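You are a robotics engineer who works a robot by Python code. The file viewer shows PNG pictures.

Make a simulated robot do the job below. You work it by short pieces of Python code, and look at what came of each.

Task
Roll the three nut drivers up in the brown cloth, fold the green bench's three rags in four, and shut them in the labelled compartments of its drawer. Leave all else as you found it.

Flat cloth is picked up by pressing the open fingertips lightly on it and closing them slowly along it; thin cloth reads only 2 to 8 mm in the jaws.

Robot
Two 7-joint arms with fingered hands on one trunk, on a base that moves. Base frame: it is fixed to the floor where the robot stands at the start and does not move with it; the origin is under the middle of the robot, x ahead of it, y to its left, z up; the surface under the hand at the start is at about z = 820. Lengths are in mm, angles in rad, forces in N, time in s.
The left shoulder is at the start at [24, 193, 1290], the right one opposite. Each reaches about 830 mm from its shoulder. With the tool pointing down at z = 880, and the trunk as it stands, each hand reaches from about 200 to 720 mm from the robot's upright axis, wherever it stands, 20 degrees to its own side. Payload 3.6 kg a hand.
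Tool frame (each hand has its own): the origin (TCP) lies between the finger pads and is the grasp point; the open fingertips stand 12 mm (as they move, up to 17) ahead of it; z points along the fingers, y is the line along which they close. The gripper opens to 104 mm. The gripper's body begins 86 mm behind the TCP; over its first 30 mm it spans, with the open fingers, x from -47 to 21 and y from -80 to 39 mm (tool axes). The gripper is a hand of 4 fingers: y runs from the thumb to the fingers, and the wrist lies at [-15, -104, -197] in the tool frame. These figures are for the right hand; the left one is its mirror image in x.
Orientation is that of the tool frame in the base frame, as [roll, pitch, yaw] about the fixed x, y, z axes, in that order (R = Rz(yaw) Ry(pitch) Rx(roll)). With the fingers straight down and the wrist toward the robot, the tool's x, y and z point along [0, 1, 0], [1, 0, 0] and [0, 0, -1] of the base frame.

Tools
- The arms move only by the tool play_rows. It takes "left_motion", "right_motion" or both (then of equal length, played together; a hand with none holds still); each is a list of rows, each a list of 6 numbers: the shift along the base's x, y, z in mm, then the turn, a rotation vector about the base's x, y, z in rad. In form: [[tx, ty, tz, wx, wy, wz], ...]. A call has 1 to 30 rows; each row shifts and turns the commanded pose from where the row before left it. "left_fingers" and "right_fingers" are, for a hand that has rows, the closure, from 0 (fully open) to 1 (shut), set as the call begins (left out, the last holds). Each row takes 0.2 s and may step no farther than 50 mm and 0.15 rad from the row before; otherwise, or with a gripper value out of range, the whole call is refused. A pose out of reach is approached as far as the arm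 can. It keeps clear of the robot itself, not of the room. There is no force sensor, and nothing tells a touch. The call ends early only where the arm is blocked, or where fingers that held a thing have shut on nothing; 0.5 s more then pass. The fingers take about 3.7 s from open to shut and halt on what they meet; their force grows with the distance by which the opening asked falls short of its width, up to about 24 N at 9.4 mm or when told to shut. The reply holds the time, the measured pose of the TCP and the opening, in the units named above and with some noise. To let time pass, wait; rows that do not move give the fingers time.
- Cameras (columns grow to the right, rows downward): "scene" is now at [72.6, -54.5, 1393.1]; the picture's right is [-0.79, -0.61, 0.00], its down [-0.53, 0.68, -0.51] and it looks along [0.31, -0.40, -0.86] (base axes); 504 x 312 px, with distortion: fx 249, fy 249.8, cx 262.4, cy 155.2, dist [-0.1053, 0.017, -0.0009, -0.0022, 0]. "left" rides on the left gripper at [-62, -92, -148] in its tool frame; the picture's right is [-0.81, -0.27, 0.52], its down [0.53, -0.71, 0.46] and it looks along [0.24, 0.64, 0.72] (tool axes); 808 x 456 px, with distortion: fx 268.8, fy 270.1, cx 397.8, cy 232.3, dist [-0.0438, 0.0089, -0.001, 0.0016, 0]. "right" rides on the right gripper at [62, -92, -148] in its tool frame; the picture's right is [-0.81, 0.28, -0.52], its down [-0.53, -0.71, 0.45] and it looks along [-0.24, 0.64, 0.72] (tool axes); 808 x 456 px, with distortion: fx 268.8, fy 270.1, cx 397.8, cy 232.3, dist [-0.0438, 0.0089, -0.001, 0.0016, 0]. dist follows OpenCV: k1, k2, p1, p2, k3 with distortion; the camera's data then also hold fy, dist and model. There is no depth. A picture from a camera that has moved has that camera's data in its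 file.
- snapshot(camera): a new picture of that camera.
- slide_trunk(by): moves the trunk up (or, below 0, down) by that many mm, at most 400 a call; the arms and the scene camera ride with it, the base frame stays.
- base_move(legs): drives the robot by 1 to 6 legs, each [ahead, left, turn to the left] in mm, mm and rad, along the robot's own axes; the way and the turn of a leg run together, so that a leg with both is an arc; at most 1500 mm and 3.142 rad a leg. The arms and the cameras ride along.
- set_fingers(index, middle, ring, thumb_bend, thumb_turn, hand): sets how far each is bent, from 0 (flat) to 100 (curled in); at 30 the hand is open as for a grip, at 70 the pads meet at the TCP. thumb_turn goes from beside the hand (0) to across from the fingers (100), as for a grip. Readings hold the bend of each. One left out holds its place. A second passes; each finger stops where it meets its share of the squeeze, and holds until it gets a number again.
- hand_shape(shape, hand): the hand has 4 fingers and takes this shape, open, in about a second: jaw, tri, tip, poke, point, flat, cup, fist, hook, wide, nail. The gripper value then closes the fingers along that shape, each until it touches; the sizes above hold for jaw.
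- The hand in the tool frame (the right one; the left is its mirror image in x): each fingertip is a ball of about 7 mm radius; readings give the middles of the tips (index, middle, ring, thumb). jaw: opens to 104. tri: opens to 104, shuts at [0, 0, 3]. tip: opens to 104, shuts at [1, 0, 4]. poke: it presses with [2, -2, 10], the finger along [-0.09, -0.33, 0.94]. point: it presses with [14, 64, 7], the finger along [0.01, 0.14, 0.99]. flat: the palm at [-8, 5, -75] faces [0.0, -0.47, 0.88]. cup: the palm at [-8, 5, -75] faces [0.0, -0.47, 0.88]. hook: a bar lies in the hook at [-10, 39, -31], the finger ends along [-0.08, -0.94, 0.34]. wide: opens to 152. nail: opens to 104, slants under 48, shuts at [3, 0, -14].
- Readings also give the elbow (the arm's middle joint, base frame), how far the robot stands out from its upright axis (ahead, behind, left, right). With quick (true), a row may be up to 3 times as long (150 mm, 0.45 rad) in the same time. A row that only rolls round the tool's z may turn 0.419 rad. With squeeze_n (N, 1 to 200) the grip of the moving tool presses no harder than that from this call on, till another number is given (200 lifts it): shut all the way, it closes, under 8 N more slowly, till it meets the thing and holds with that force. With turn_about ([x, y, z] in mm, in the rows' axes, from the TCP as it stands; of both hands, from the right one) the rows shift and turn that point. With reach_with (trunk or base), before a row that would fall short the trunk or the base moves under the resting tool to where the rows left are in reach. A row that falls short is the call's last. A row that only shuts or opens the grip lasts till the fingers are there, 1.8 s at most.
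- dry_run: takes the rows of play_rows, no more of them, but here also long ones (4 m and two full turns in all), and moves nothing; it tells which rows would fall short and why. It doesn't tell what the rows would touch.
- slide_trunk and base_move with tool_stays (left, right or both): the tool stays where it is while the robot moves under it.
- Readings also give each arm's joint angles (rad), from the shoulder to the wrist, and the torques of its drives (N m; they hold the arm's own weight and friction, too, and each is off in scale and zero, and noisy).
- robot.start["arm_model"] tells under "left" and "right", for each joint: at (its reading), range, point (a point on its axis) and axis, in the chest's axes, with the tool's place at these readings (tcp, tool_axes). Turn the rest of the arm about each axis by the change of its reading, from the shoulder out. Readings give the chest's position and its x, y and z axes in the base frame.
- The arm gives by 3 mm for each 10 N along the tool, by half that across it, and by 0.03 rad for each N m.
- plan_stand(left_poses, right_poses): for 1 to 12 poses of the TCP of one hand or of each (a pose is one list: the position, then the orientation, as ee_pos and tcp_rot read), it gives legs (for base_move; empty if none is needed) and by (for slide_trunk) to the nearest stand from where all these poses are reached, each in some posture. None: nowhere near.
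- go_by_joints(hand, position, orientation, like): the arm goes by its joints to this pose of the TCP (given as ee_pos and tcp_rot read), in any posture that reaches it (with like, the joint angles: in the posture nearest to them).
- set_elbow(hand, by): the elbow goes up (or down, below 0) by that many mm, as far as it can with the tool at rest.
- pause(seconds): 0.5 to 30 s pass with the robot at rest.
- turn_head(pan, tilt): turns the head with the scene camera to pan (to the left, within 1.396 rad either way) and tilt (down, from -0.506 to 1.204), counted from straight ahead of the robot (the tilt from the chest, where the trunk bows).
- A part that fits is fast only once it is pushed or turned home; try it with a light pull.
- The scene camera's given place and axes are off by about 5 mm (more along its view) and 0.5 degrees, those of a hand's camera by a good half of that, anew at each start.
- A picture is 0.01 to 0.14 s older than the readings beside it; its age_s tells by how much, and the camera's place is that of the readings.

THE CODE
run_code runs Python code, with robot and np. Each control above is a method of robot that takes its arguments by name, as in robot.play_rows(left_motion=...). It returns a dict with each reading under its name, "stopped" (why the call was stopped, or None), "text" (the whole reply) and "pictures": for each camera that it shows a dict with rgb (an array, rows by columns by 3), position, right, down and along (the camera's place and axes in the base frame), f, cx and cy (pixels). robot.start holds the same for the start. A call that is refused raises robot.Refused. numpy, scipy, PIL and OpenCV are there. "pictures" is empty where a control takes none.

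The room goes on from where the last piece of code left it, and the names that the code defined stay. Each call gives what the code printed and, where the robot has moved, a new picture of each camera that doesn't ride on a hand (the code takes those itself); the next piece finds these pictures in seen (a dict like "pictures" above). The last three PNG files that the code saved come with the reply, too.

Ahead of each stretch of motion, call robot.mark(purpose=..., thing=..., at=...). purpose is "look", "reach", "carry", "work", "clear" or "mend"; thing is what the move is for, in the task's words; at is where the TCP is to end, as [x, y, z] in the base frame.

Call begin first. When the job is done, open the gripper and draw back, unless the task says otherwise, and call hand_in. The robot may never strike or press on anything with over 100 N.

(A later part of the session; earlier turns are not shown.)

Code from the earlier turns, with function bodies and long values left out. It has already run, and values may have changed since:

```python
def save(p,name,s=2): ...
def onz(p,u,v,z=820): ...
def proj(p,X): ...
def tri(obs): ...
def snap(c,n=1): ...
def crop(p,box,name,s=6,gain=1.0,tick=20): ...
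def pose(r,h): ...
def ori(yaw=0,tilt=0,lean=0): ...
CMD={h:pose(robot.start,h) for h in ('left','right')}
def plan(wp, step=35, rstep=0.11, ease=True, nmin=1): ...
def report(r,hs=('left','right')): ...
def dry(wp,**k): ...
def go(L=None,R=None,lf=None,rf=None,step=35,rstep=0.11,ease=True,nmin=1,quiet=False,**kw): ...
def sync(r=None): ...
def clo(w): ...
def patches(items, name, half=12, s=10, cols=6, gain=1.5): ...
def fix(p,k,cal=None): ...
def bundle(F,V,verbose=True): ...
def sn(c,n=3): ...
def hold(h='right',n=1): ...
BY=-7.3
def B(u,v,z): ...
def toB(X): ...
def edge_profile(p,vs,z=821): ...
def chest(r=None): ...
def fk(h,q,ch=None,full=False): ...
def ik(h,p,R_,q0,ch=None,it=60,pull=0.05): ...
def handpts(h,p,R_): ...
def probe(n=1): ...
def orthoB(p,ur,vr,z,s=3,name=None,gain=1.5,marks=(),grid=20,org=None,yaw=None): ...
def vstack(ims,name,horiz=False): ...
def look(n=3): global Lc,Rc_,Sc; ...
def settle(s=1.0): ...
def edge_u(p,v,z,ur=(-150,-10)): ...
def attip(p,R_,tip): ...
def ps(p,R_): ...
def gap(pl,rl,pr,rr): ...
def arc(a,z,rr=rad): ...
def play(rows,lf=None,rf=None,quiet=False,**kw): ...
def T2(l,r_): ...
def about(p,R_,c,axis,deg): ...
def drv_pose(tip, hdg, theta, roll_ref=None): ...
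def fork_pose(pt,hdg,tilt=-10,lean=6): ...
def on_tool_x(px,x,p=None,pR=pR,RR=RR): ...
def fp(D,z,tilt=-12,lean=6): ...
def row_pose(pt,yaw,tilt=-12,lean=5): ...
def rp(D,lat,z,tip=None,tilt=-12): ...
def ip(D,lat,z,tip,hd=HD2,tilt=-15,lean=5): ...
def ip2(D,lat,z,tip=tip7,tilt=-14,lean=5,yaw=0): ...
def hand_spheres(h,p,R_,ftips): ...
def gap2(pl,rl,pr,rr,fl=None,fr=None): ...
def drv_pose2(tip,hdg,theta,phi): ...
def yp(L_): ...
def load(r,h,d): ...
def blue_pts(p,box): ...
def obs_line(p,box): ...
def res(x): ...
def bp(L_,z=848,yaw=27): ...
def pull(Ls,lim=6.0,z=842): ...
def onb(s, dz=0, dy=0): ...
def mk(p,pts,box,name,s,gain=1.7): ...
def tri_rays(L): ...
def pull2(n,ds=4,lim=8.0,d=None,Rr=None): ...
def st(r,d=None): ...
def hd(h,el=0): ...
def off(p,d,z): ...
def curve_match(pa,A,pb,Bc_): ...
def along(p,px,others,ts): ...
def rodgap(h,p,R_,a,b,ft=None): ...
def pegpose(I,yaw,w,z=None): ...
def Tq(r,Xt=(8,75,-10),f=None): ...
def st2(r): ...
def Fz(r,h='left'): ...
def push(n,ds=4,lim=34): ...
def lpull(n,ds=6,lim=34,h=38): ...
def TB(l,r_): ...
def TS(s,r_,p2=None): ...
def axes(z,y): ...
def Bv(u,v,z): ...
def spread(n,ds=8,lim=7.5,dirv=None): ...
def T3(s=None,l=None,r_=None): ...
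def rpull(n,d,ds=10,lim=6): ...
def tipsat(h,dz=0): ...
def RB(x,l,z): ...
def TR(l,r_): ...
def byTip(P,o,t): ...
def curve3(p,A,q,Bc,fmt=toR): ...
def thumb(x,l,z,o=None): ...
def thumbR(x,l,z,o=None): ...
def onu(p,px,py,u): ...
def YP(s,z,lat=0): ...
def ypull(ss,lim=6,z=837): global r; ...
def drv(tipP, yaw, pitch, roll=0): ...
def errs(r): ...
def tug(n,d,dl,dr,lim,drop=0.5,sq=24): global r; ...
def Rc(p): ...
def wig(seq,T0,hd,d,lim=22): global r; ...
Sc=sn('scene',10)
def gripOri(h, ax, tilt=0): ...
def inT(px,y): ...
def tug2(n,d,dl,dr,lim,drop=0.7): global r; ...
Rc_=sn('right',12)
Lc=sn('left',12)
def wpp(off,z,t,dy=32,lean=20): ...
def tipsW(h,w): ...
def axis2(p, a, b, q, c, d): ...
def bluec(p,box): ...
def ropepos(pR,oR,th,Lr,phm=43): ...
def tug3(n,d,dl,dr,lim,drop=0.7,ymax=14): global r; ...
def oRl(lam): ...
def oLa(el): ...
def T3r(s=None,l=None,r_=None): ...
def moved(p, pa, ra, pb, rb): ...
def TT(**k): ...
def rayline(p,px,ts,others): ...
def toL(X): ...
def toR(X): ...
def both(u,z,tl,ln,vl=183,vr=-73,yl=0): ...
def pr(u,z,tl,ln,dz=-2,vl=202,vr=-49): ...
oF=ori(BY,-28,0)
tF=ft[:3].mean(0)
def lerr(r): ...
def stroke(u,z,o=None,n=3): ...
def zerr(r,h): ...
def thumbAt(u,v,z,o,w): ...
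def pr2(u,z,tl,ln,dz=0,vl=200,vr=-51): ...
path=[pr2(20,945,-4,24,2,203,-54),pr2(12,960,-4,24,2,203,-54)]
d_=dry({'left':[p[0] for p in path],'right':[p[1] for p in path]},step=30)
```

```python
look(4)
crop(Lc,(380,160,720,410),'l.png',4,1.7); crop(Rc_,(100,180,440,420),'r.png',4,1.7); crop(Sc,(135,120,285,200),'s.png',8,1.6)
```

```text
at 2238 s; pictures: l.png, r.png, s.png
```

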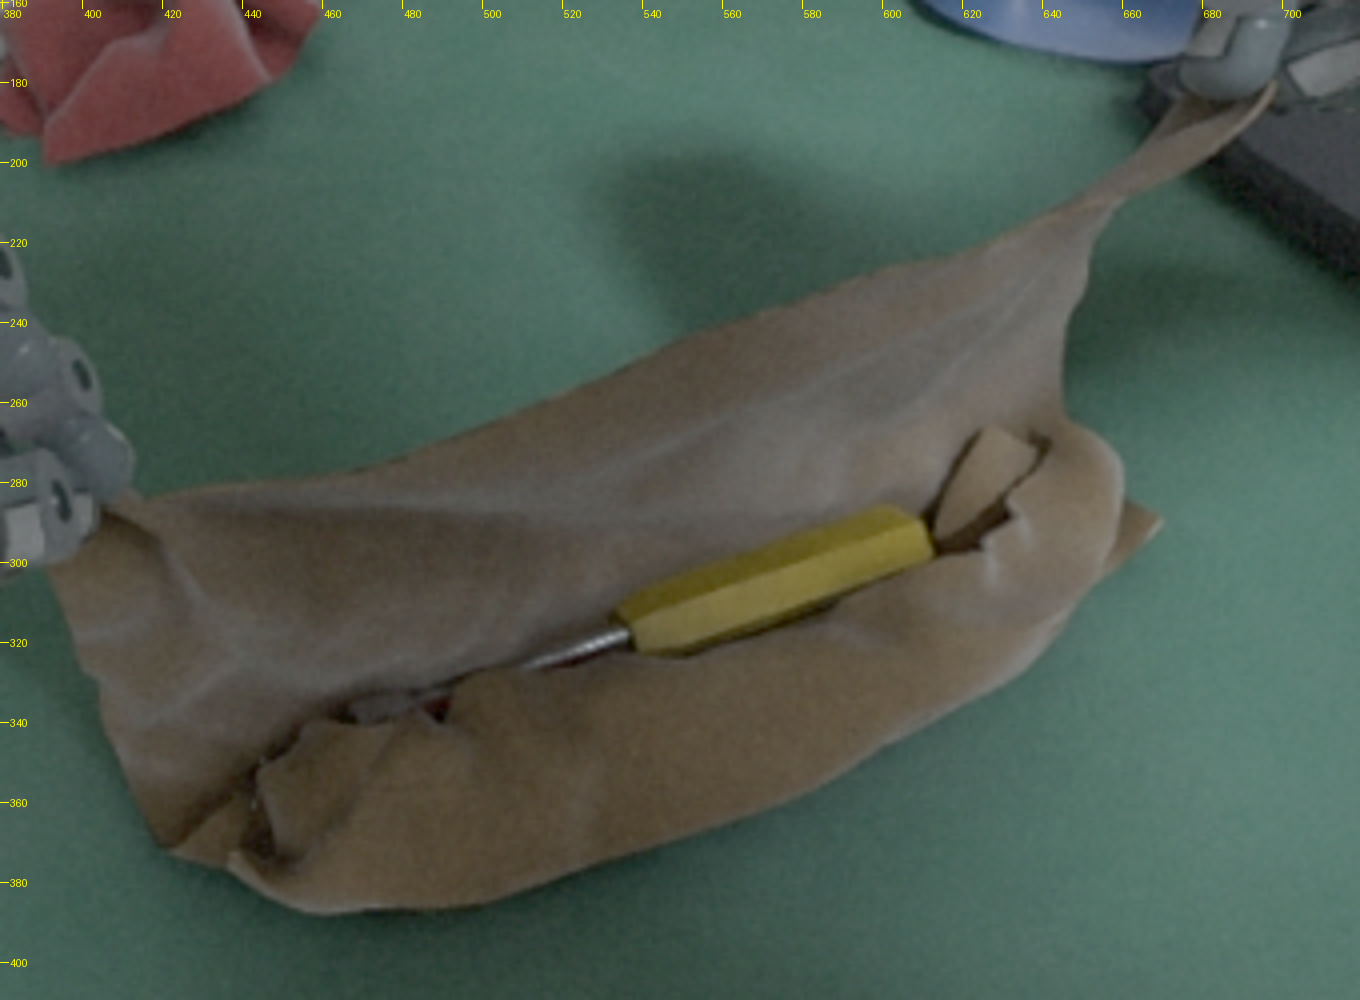

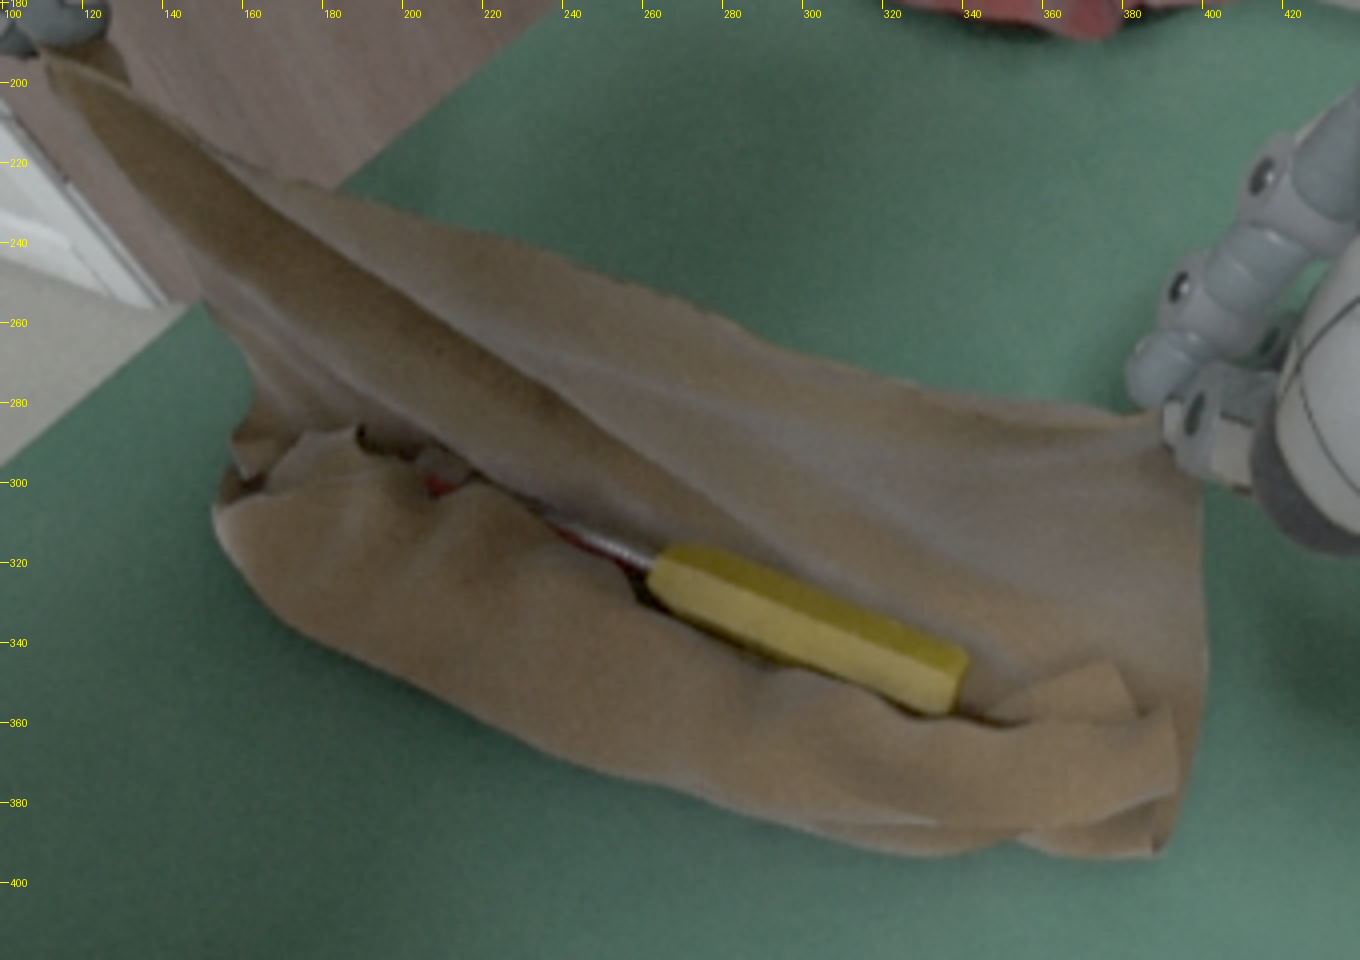

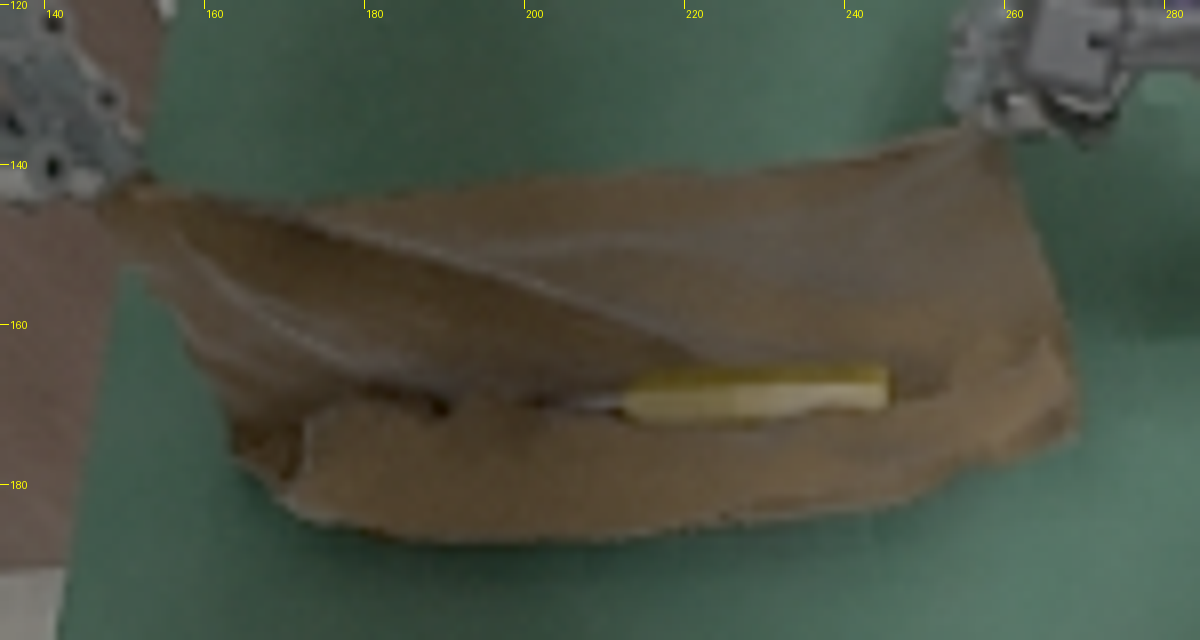

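```python
W=[(-20,957,-8,22),(-50,941,-13,19),(-74,918,-18,15)]
Ls=[];Rs=[]
for u,z,tl,ln in W:
    a,b=pr2(u,z,tl,ln,dz=1,vl=203,vr=-54); Ls.append(a);Rs.append(b)
d_=dry({'left':Ls,'right':Rs},step=14); print(d_['text'][:200])
if 'every row' in d_['text']:
    robot.mark(purpose='work',thing='brown cloth',at=Ls[-1][0].tolist())
    r=go(L=Ls,R=Rs,step=14)
    look(3)
    crop(Lc,(380,160,760,440),'l.png',3,1.7); crop(Rc_,(60,160,440,440),'r.png',3,1.7); crop(Sc,(125,120,285,220),'s.png',7,1.6)
```

```text
dry 9 every row is in reach
left fingertips at the last pose, as now bent (base frame): [[442.0, 190.0, 918.0], [448.0, 208.0, 915.0], [446.0, 223.0, 912.0], [440.0, 200.0, 917.0]]
right fingertips at the last pose, as now bent (base frame): [[415.0, -49.0, 919.0], [408.0, -67.0, 915.0], [405.0, -84.0, 912.0], [408.0, -57.0, 919.0]]
every row is in reach
left fingertips at the last pose, as now bent (base frame): [[442.0, 190.0, 918.0], [448.0, 208.0, 915.0], [446.0, 223.0, 912.0], [440.0, 200.0, 917.0]]
right fingertips at the l
left pos [440.3 198.1 918. ] err [ 0.  -0.1  0. ] rerr [-0.1  0.1 -0.2] w 0.0 bend [71.0, 71.0, 71.0, 75.0, 100.0] elbow [99.0, 477.0, 1156.0]
right pos [406.9 -56.3 919.4] err [-0.7  0.5  0.4] rerr [-0.2  0.1  0.1] w 0.0 bend [70.0, 72.0, 72.0, 73.0, 100.0] elbow [249.0, -387.0, 1108.0]
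["left joints allow a turn about the tool's z of: [0.524, -1.571]", "right joints allow a turn about the tool's z of: [1.222, -5.934]"]
at 2241 s; pictures: scene, l.png, r.png, s.png
```

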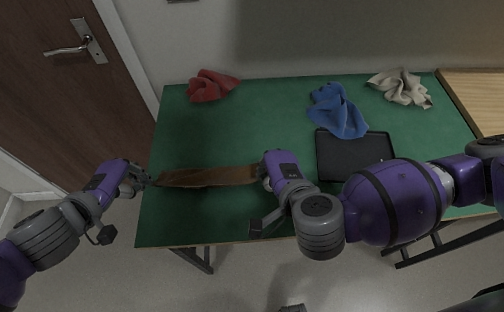

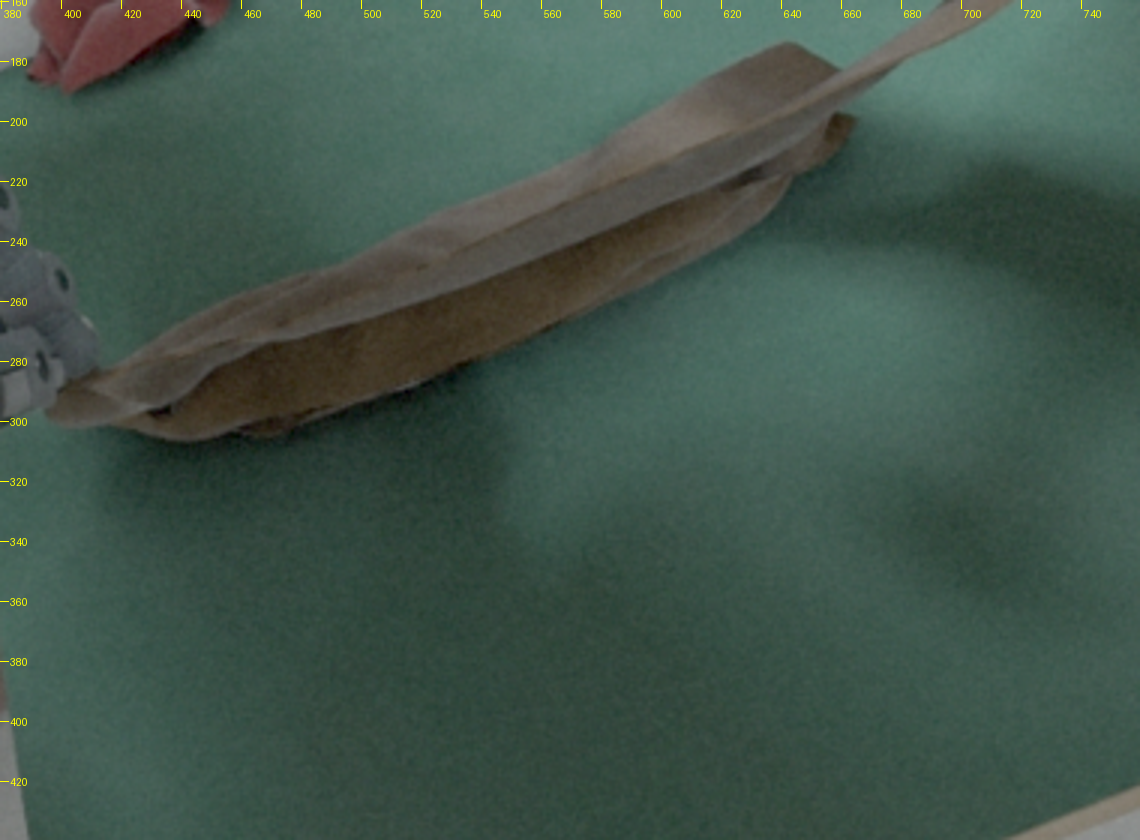

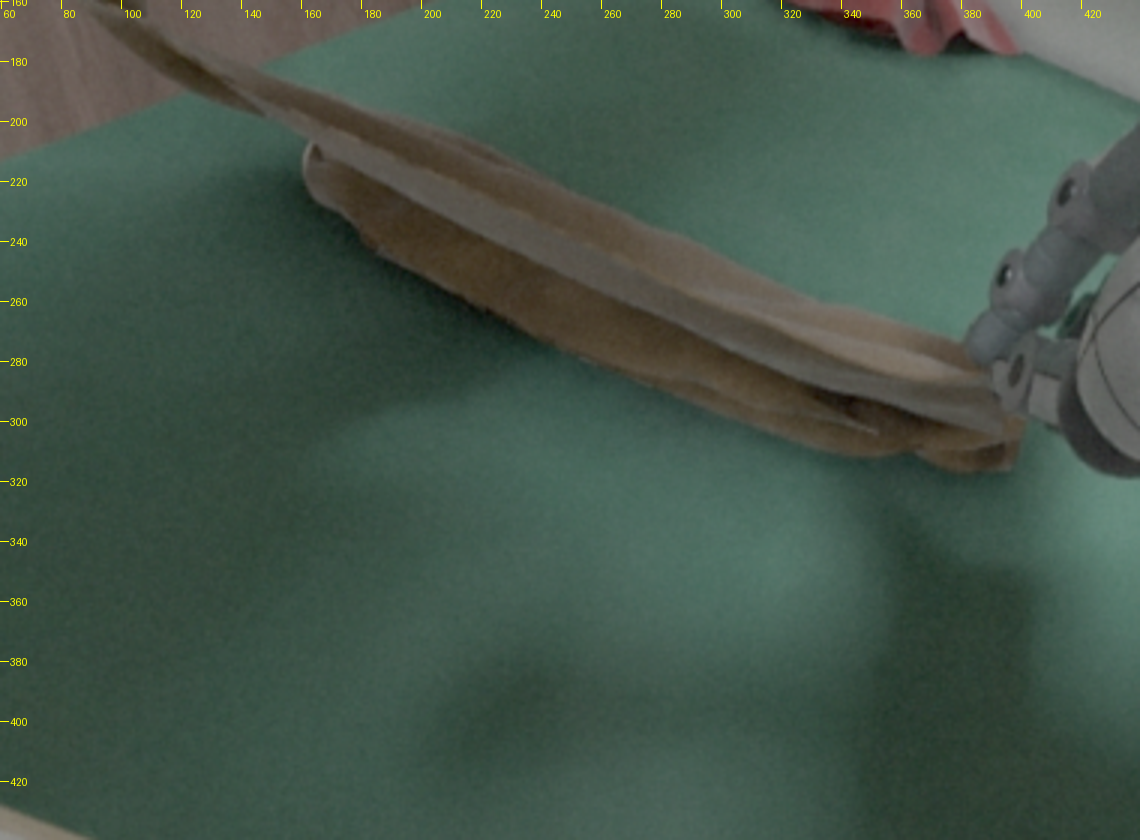

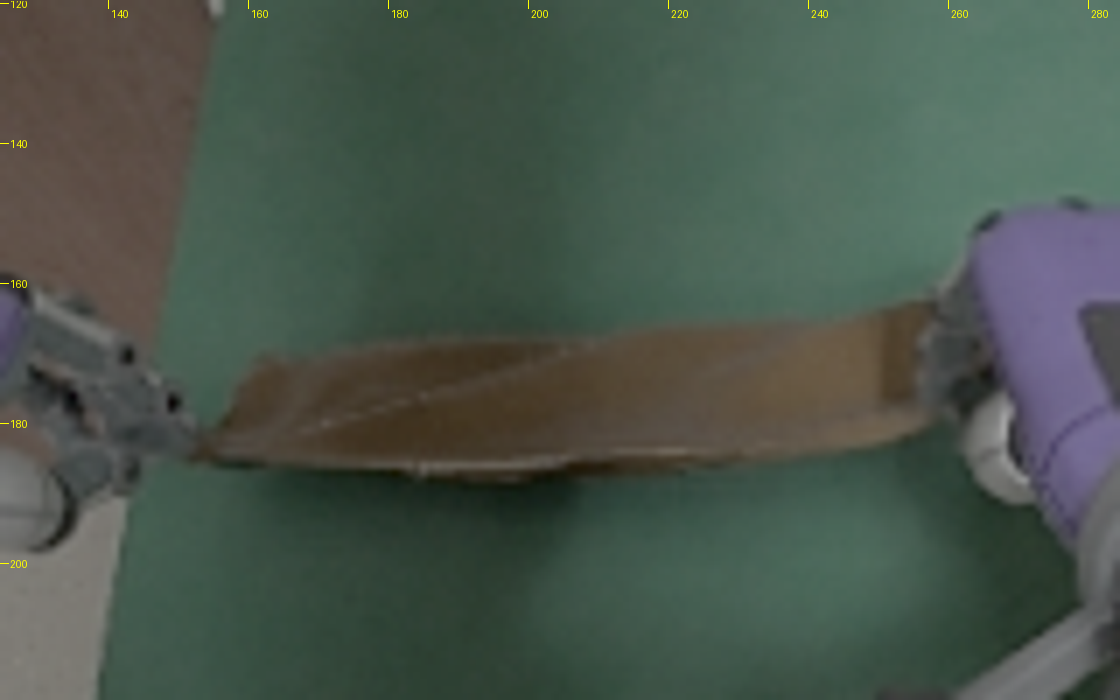

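```python
W=[(-93,890,-21,12),(-103,862,-24,9),(-101,838,-25,8)]
Ls=[];Rs=[]
for u,z,tl,ln in W:
    a,b=pr2(u,z,tl,ln,dz=0,vl=203,vr=-54); Ls.append(a);Rs.append(b)
d_=dry({'left':Ls,'right':Rs},step=12)
if 'every row' in d_['text']:
    robot.mark(purpose='work',thing='brown cloth',at=Ls[-1][0].tolist())
    r=go(L=Ls,R=Rs,step=12)
    look(3)
    crop(Lc,(380,100,790,380),'l.png',3,1.7); crop(Rc_,(30,100,440,380),'r.png',3,1.7); orthoB(Sc,(-140,60),(-110,260),835,3,'s.png')
```

```text
dry 9 every row is in reach
left fingertips at the last pose, as now bent (base frame): [[416.0, 194.0, 837.0], [421.0, 211.0, 836.0], [419.0, 228.0, 835.0], [415.0, 203.0, 839.0]]
right fingertips at the last pose, as now bent (base frame): [[388.0, -46.0, 838.0], [382.0, -64.0, 835.0], [378.0, -81.0, 834.0], [381.0, -53.0, 839.0]]
left pos [413.2 200.8 838.1] err [-0.3 -0.8  0.1] rerr [-0.2  0.  -0.2] w 0.0 bend [71.0, 71.0, 71.0, 75.0, 100.0] elbow [36.0, 430.0, 1087.0]
right pos [380.6 -52.9 838.3] err [-0.3  0.4  0.3] rerr [0.1 0.1 0.1] w 0.0 bend [70.0, 72.0, 72.0, 73.0, 100.0] elbow [232.0, -346.0, 1060.0]
["left joints allow a turn about the tool's z of: [5.061, -1.92]", "right joints allow a turn about the tool's z of: [1.571, -2.094]"]
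at 2243 s; pictures: scene, l.png, r.png, s.png
```

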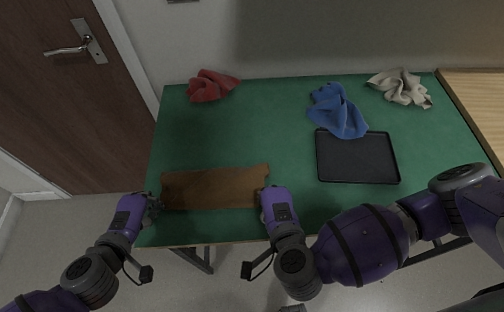

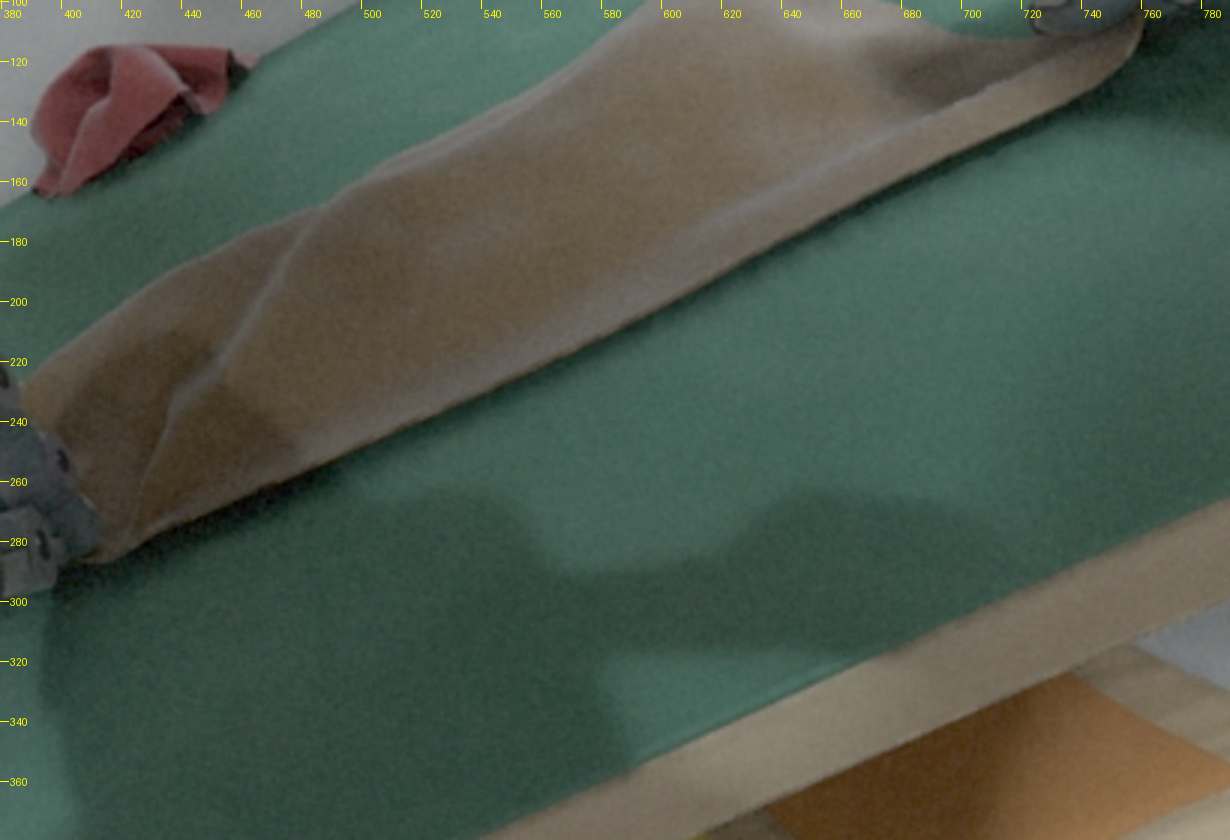

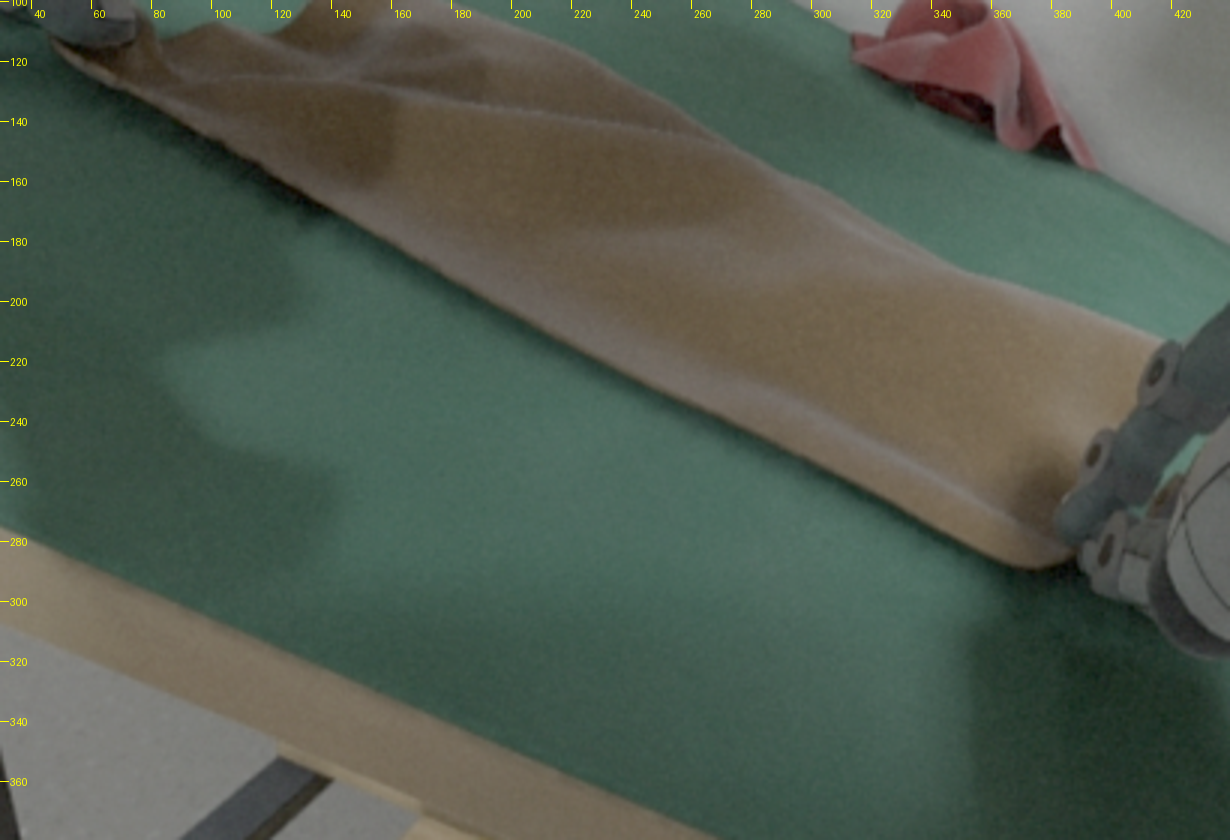

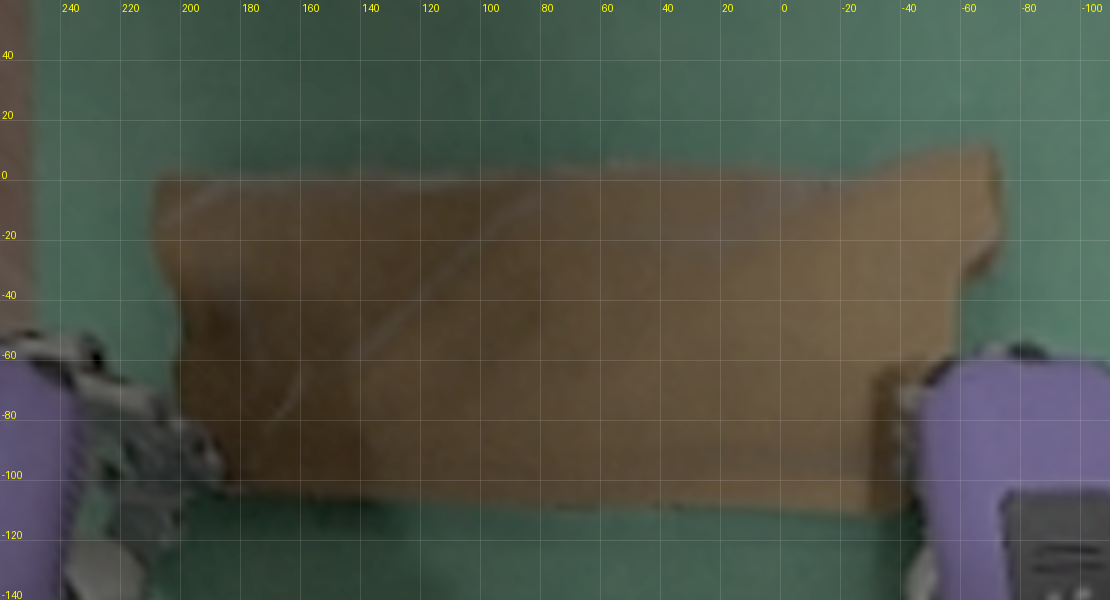

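```python
a,b=pr2(-109,839,-25,8,vl=205,vr=-56)
robot.mark(purpose='clear',thing='brown cloth',at=B(-112,212,875).tolist())
r=go(L=[a],R=[b],lf=clo(22),rf=clo(22),step=2,nmin=6)
a,b=pr2(-114,875,-25,8,vl=214,vr=-65)
r=go(L=[a],R=[b],step=10)
look(3)
crop(Lc,(380,100,790,380),'l.png',3,1.7); crop(Rc_,(30,100,440,380),'r.png',3,1.7); orthoB(Sc,(-140,60),(-110,260),835,3,'s.png')
```

```text
left pos [406.4 203.8 840.1] err [ 0.6 -0.8  1.1] rerr [-0.2  0.  -0.2] w 21.0 bend [62.0, 61.0, 62.0, 62.0, 100.0] elbow [30.0, 432.0, 1091.0]
right pos [372.9 -54.  839.2] err [0.2 0.3 0.2] rerr [0.1 0.1 0.1] w 23.0 bend [62.0, 61.0, 62.0, 61.0, 100.0] elbow [228.0, -348.0, 1058.0]
["left joints allow a turn about the tool's z of: [4.712, -1.92]", "right joints allow a turn about the tool's z of: [1.571, -2.094]"]
left pos [401.8 213.7 874.7] err [-0.2 -0.5 -0.3] rerr [-0.1  0.1 -0.1] w 21.6 bend [62.0, 61.0, 62.0, 62.0, 100.0] elbow [35.0, 455.0, 1122.0]
right pos [366.7 -62.6 875.4] err [ 0.1 -0.   0.4] rerr [0.1 0.2 0.2] w 21.3 bend [62.0, 61.0, 62.0, 62.0, 100.0] elbow [231.0, -362.0, 1070.0]
["left joints allow a turn about the tool's z of: [4.712, -2.094]", "right joints allow a turn about the tool's z of: [1.222, -2.094]"]
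at 2247 s; pictures: scene, l.png, r.png, s.png
```

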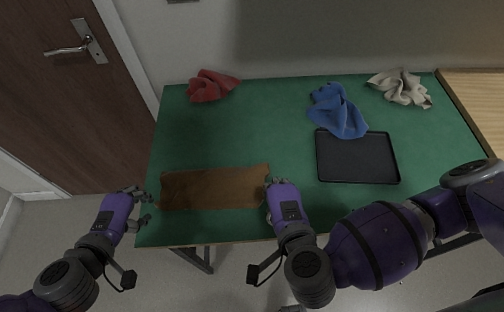

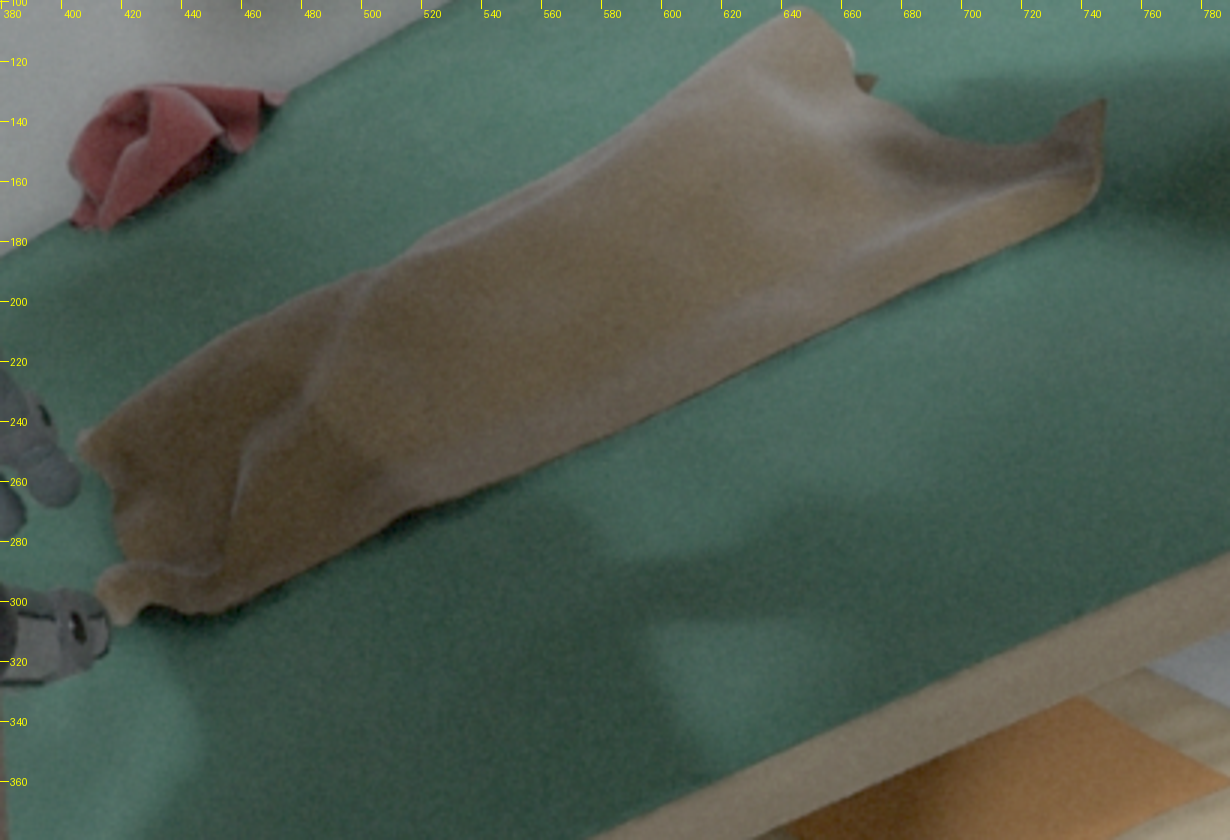

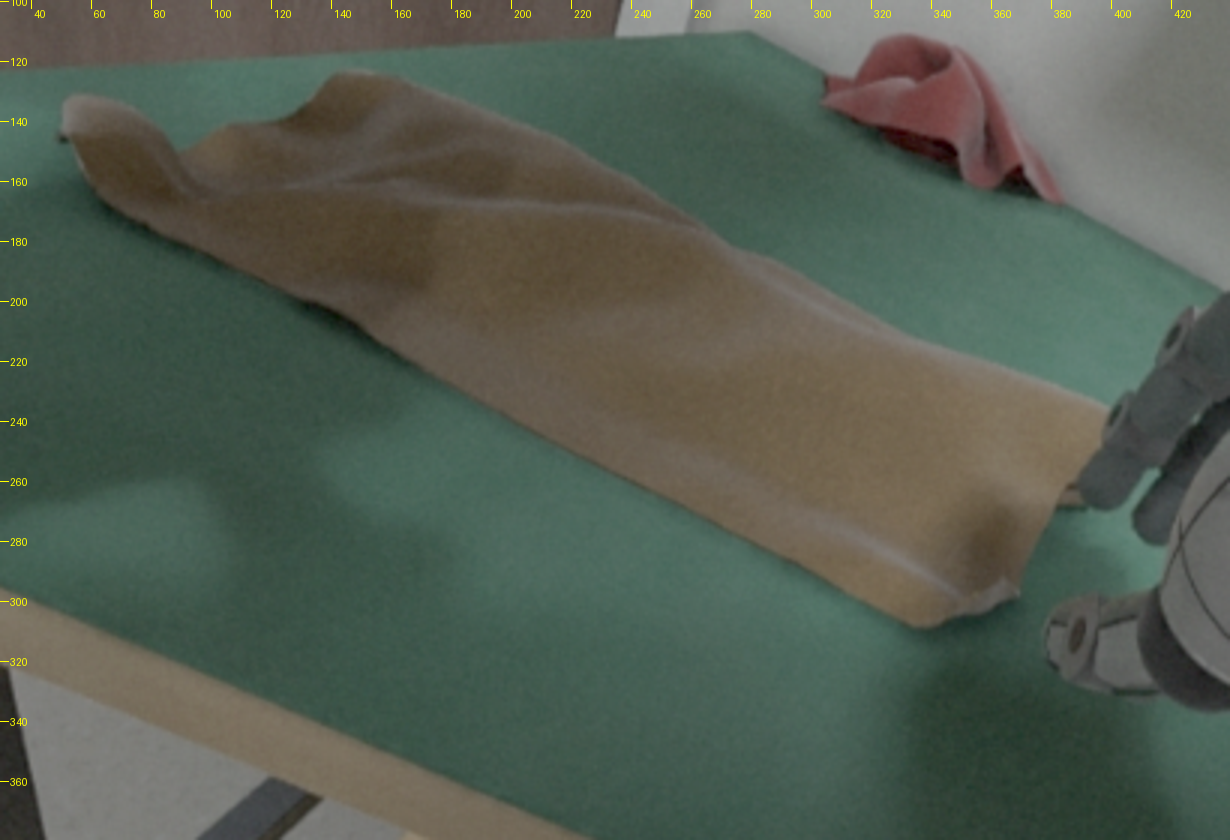

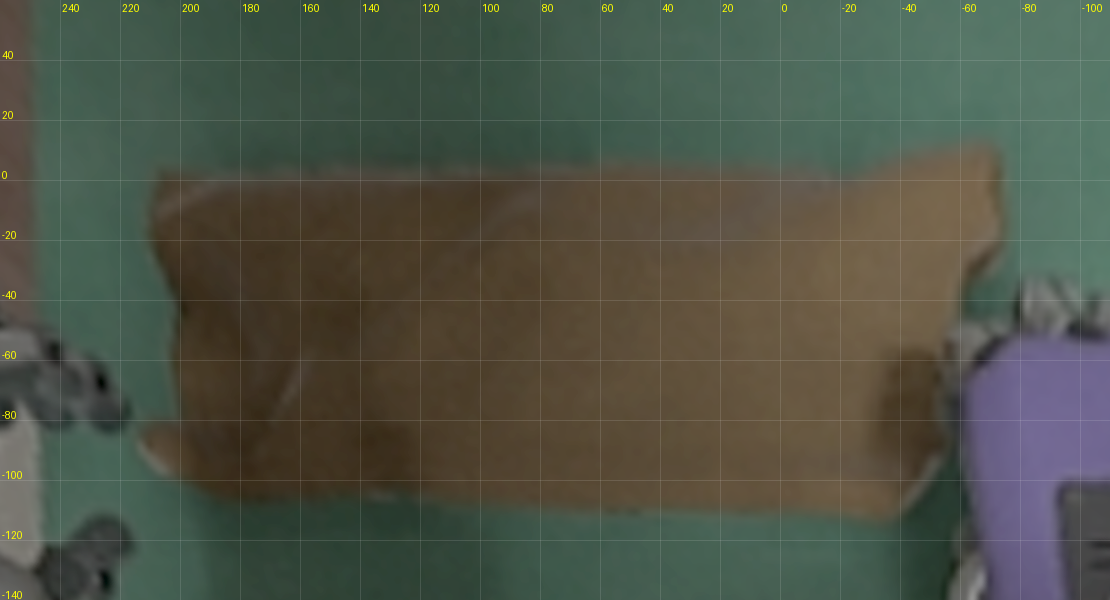

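```python
print(np.round(tF,1), oF)
oR=ori(BY+38,0,68)
Lp=[(B(-118,190,935),ori(BY,-26,-4)),(B(-112,85,945),oF)]
Rp=[(B(-60,-105,945),ori(BY+15,-12,35)),(B(40,-138,908),oR)]
d_=dry({'left':Lp,'right':Rp},step=30)
print(gap2(*Lp[-1],*Rp[-1]))
if 'every row' in d_['text']:
    robot.mark(purpose='reach',thing='brown cloth',at=Lp[-1][0].tolist())
    r=go(L=Lp,R=Rp,step=30)
    r=robot.hand_shape(shape='flat',hand='left')
    r=robot.set_fingers(hand='left',index=5,middle=2,ring=4,thumb_bend=12,thumb_turn=0); LAST=r
    look(3)
    save(Rc_,'r.png',2); save(Lc,'l.png',1)
```

```text
[ 10.8  95.2 -18.1] Rotation.from_matrix(array([[ 1.27064609e-01,  8.75790810e-01,  4.65666234e-01],
                            [ 9.91894443e-01, -1.12191390e-01, -5.96532204e-02],
                            [-2.77555756e-17,  4.69471563e-01, -8.82947593e-01]]))
dry 15 every row is in reach
left fingertips at the last pose, as now bent (base frame): [[404.0, 78.0, 950.0], [406.0, 94.0, 950.0], [408.0, 111.0, 954.0], [372.0, 88.0, 933.0]]
right fingertips at the last pose, as now bent (base frame): [[522.0, -140.0, 912.0], [526.0, -146.0, 896.0], [532.0, -154.0, 882.0], [491.0, -163.0, 906.0]]
(np.float64(237.1), 0, 0)
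left pos [387.6  85.6 945.4] err [-0.  -0.3  0.4] rerr [ 0.1 -0.2 -0. ] w 21.6 bend [62.0, 61.0, 62.0, 62.0, 100.0] elbow [51.0, 364.0, 1026.0]
right pos [ 509.8 -154.   908.1] err [-0.2  0.6  0.1] rerr [ 0.1 -0.3 -0.3] w 21.3 bend [62.0, 61.0, 62.0, 62.0, 100.0] elbow [285.0, -382.0, 1144.0]
["left joints allow a turn about the tool's z of: [5.585, -0.175]", "right joints allow a turn about the tool's z of: [0.698, -0.349]"]
at 2253 s; pictures: scene, r.png, l.png
```

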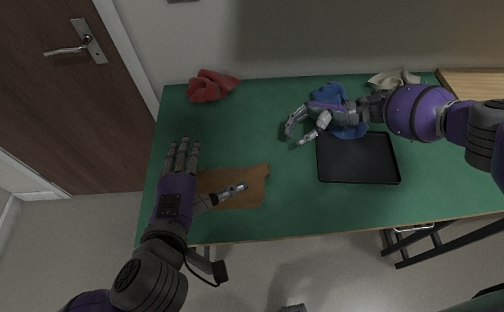

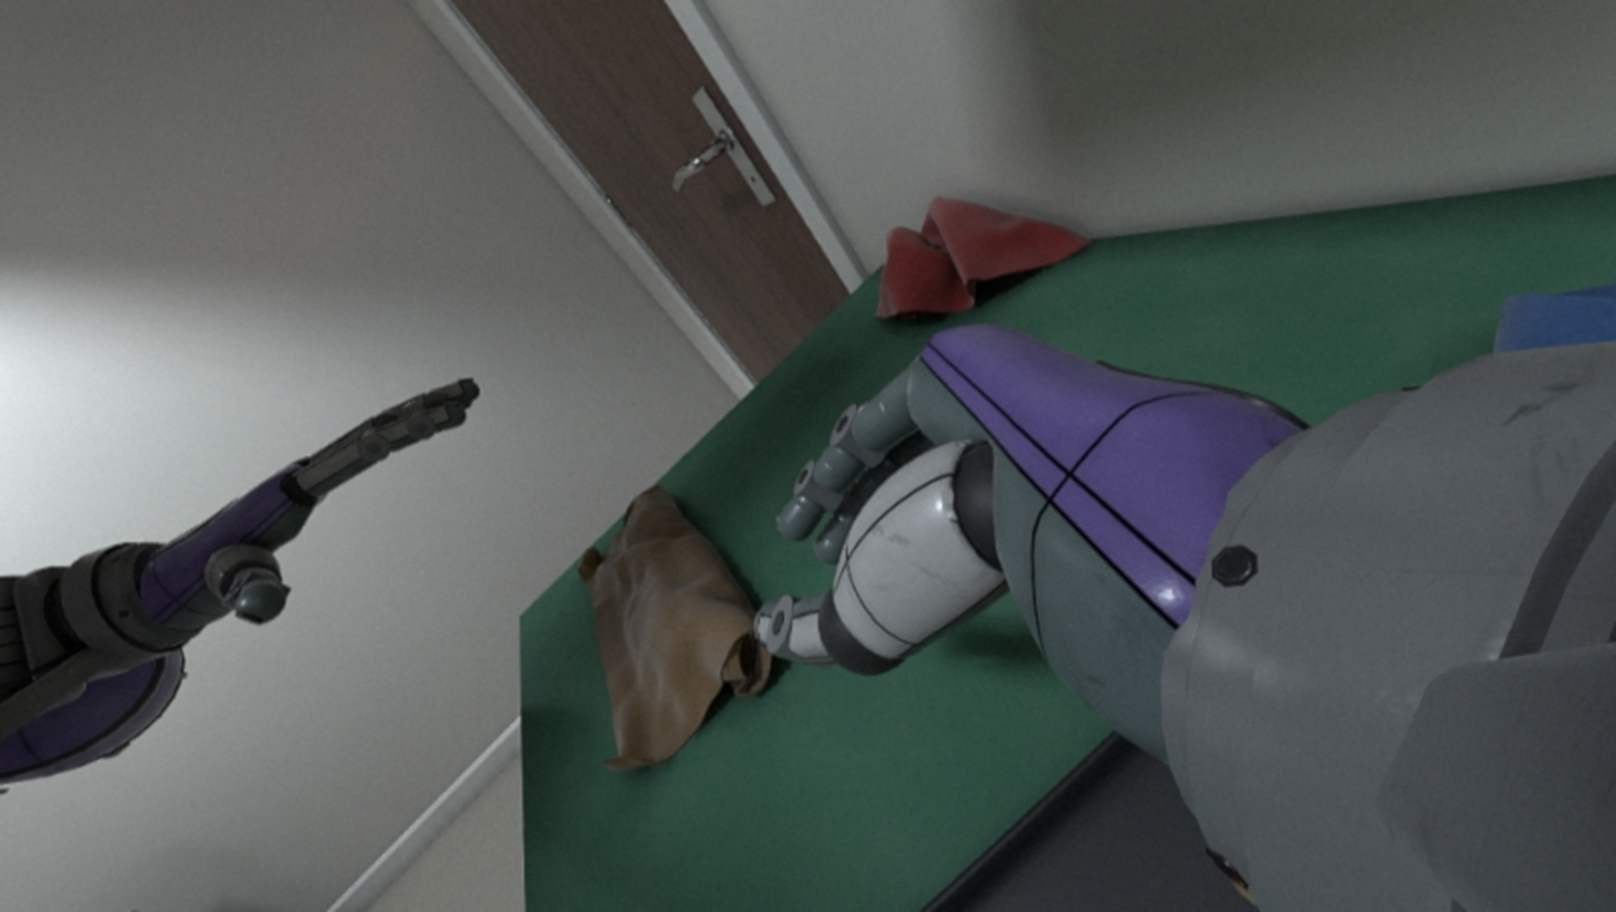

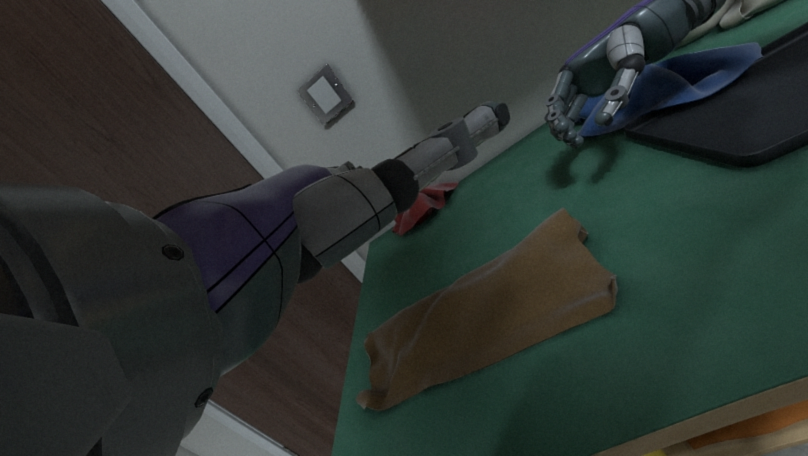

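```python
robot.mark(purpose='work',thing='brown cloth',at=byTip(B(-5,73,848),oF,tF).tolist())
r=go(L=[(byTip(B(-5,73,858),oF,tF),oF)],step=22,quiet=True); print(lerr(r))
r=stroke(-5,850)
r=stroke(-4,846.5)
look(3)
crop(Rc_,(240,220,420,410),'r.png',6,1.7); crop(Lc,(330,150,700,380),'l.png',3,1.7)
```

```text
(array([ -4.8,  72.6, 858.2]), array([ 0.2, -0.4,  0.2]), [5.0, 2.0, 4.0])
-5 850 (array([ -4.6,  72.9, 850.6]), array([ 0.4, -0.1,  0.6]), [5.0, 2.0, 4.0]) None
-4 846.5 (array([ -3.6,  72.8, 848. ]), array([ 0.4, -0.2,  1.5]), [4.0, 2.0, 4.0]) None
at 2256 s; pictures: scene, r.png, l.png
```

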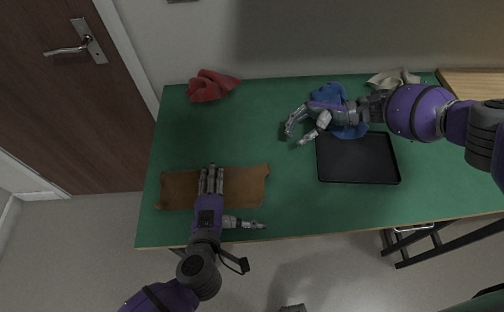

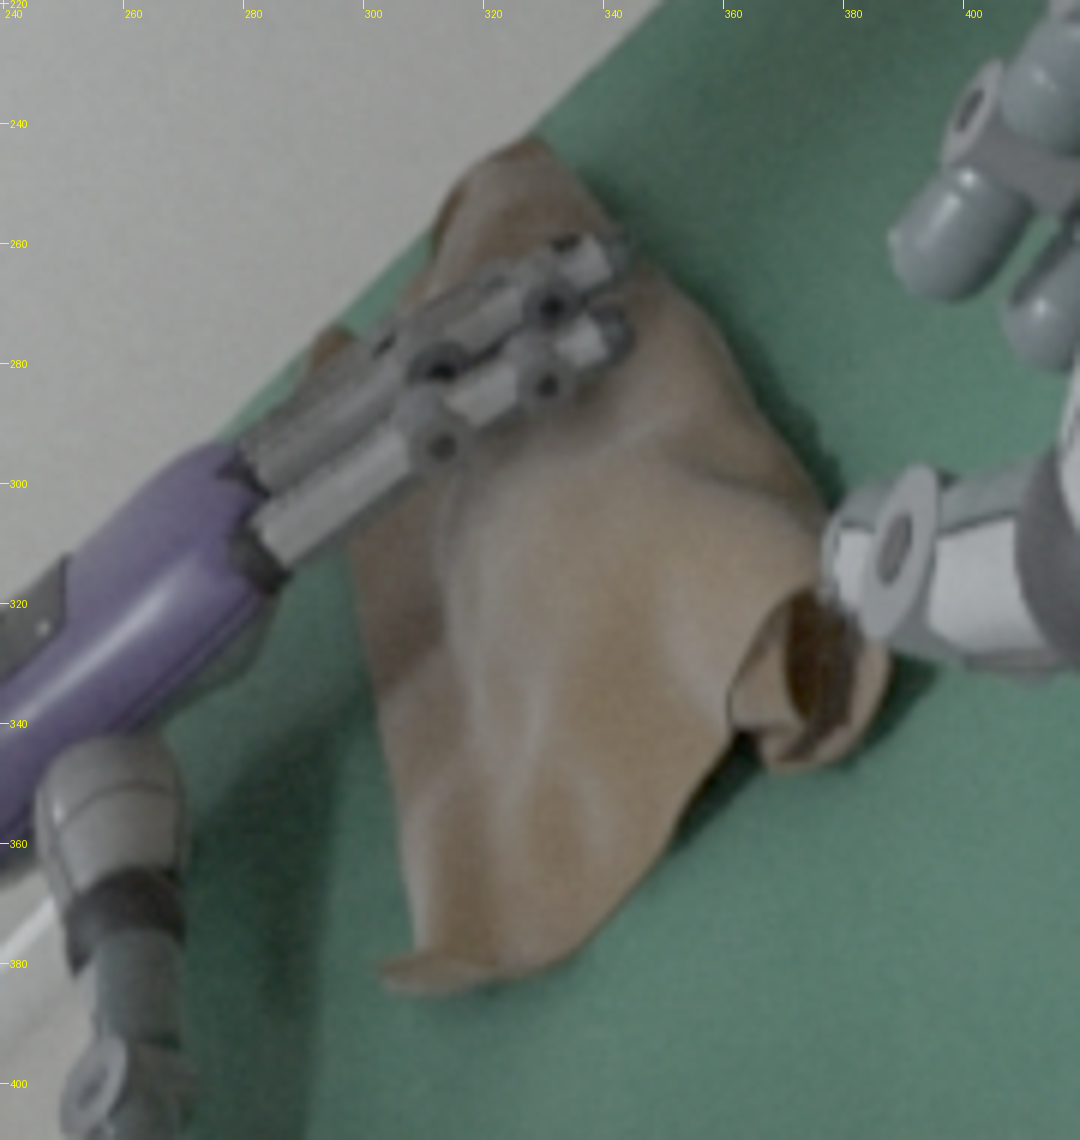

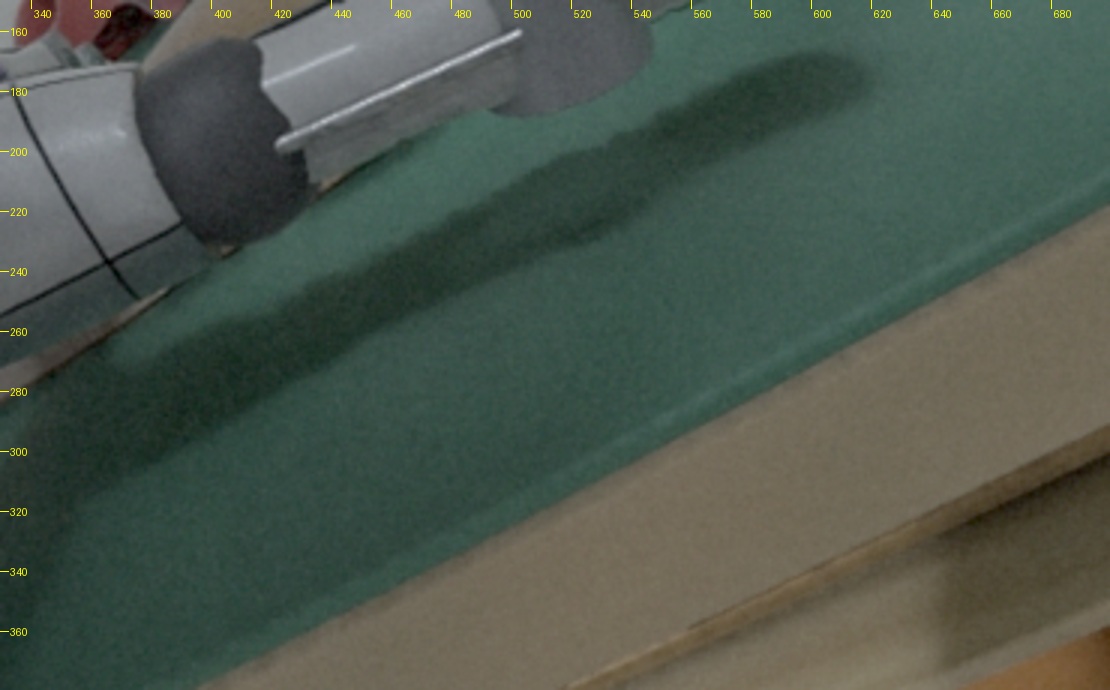

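```python
robot.mark(purpose='work',thing='brown cloth',at=byTip(B(42,73,843),oF,tF).tolist())
r=stroke(18,845)
e=lerr(r)[1][2]
r=stroke(42,843 if e<2.4 else 845)
look(3)
crop(Rc_,(240,220,420,410),'r.png',6,1.7); orthoB(Sc,(-140,80),(-110,260),835,3,'s.png')
```

```text
18 845 (array([ 18.5,  72.4, 846.3]), array([ 0.5, -0.6,  1.3]), [4.0, 2.0, 4.0]) None
42 843 (array([ 42.6,  72.3, 843.6]), array([ 0.6, -0.7,  0.6]), [5.0, 2.0, 4.0]) None
at 2260 s; pictures: scene, r.png, s.png
```

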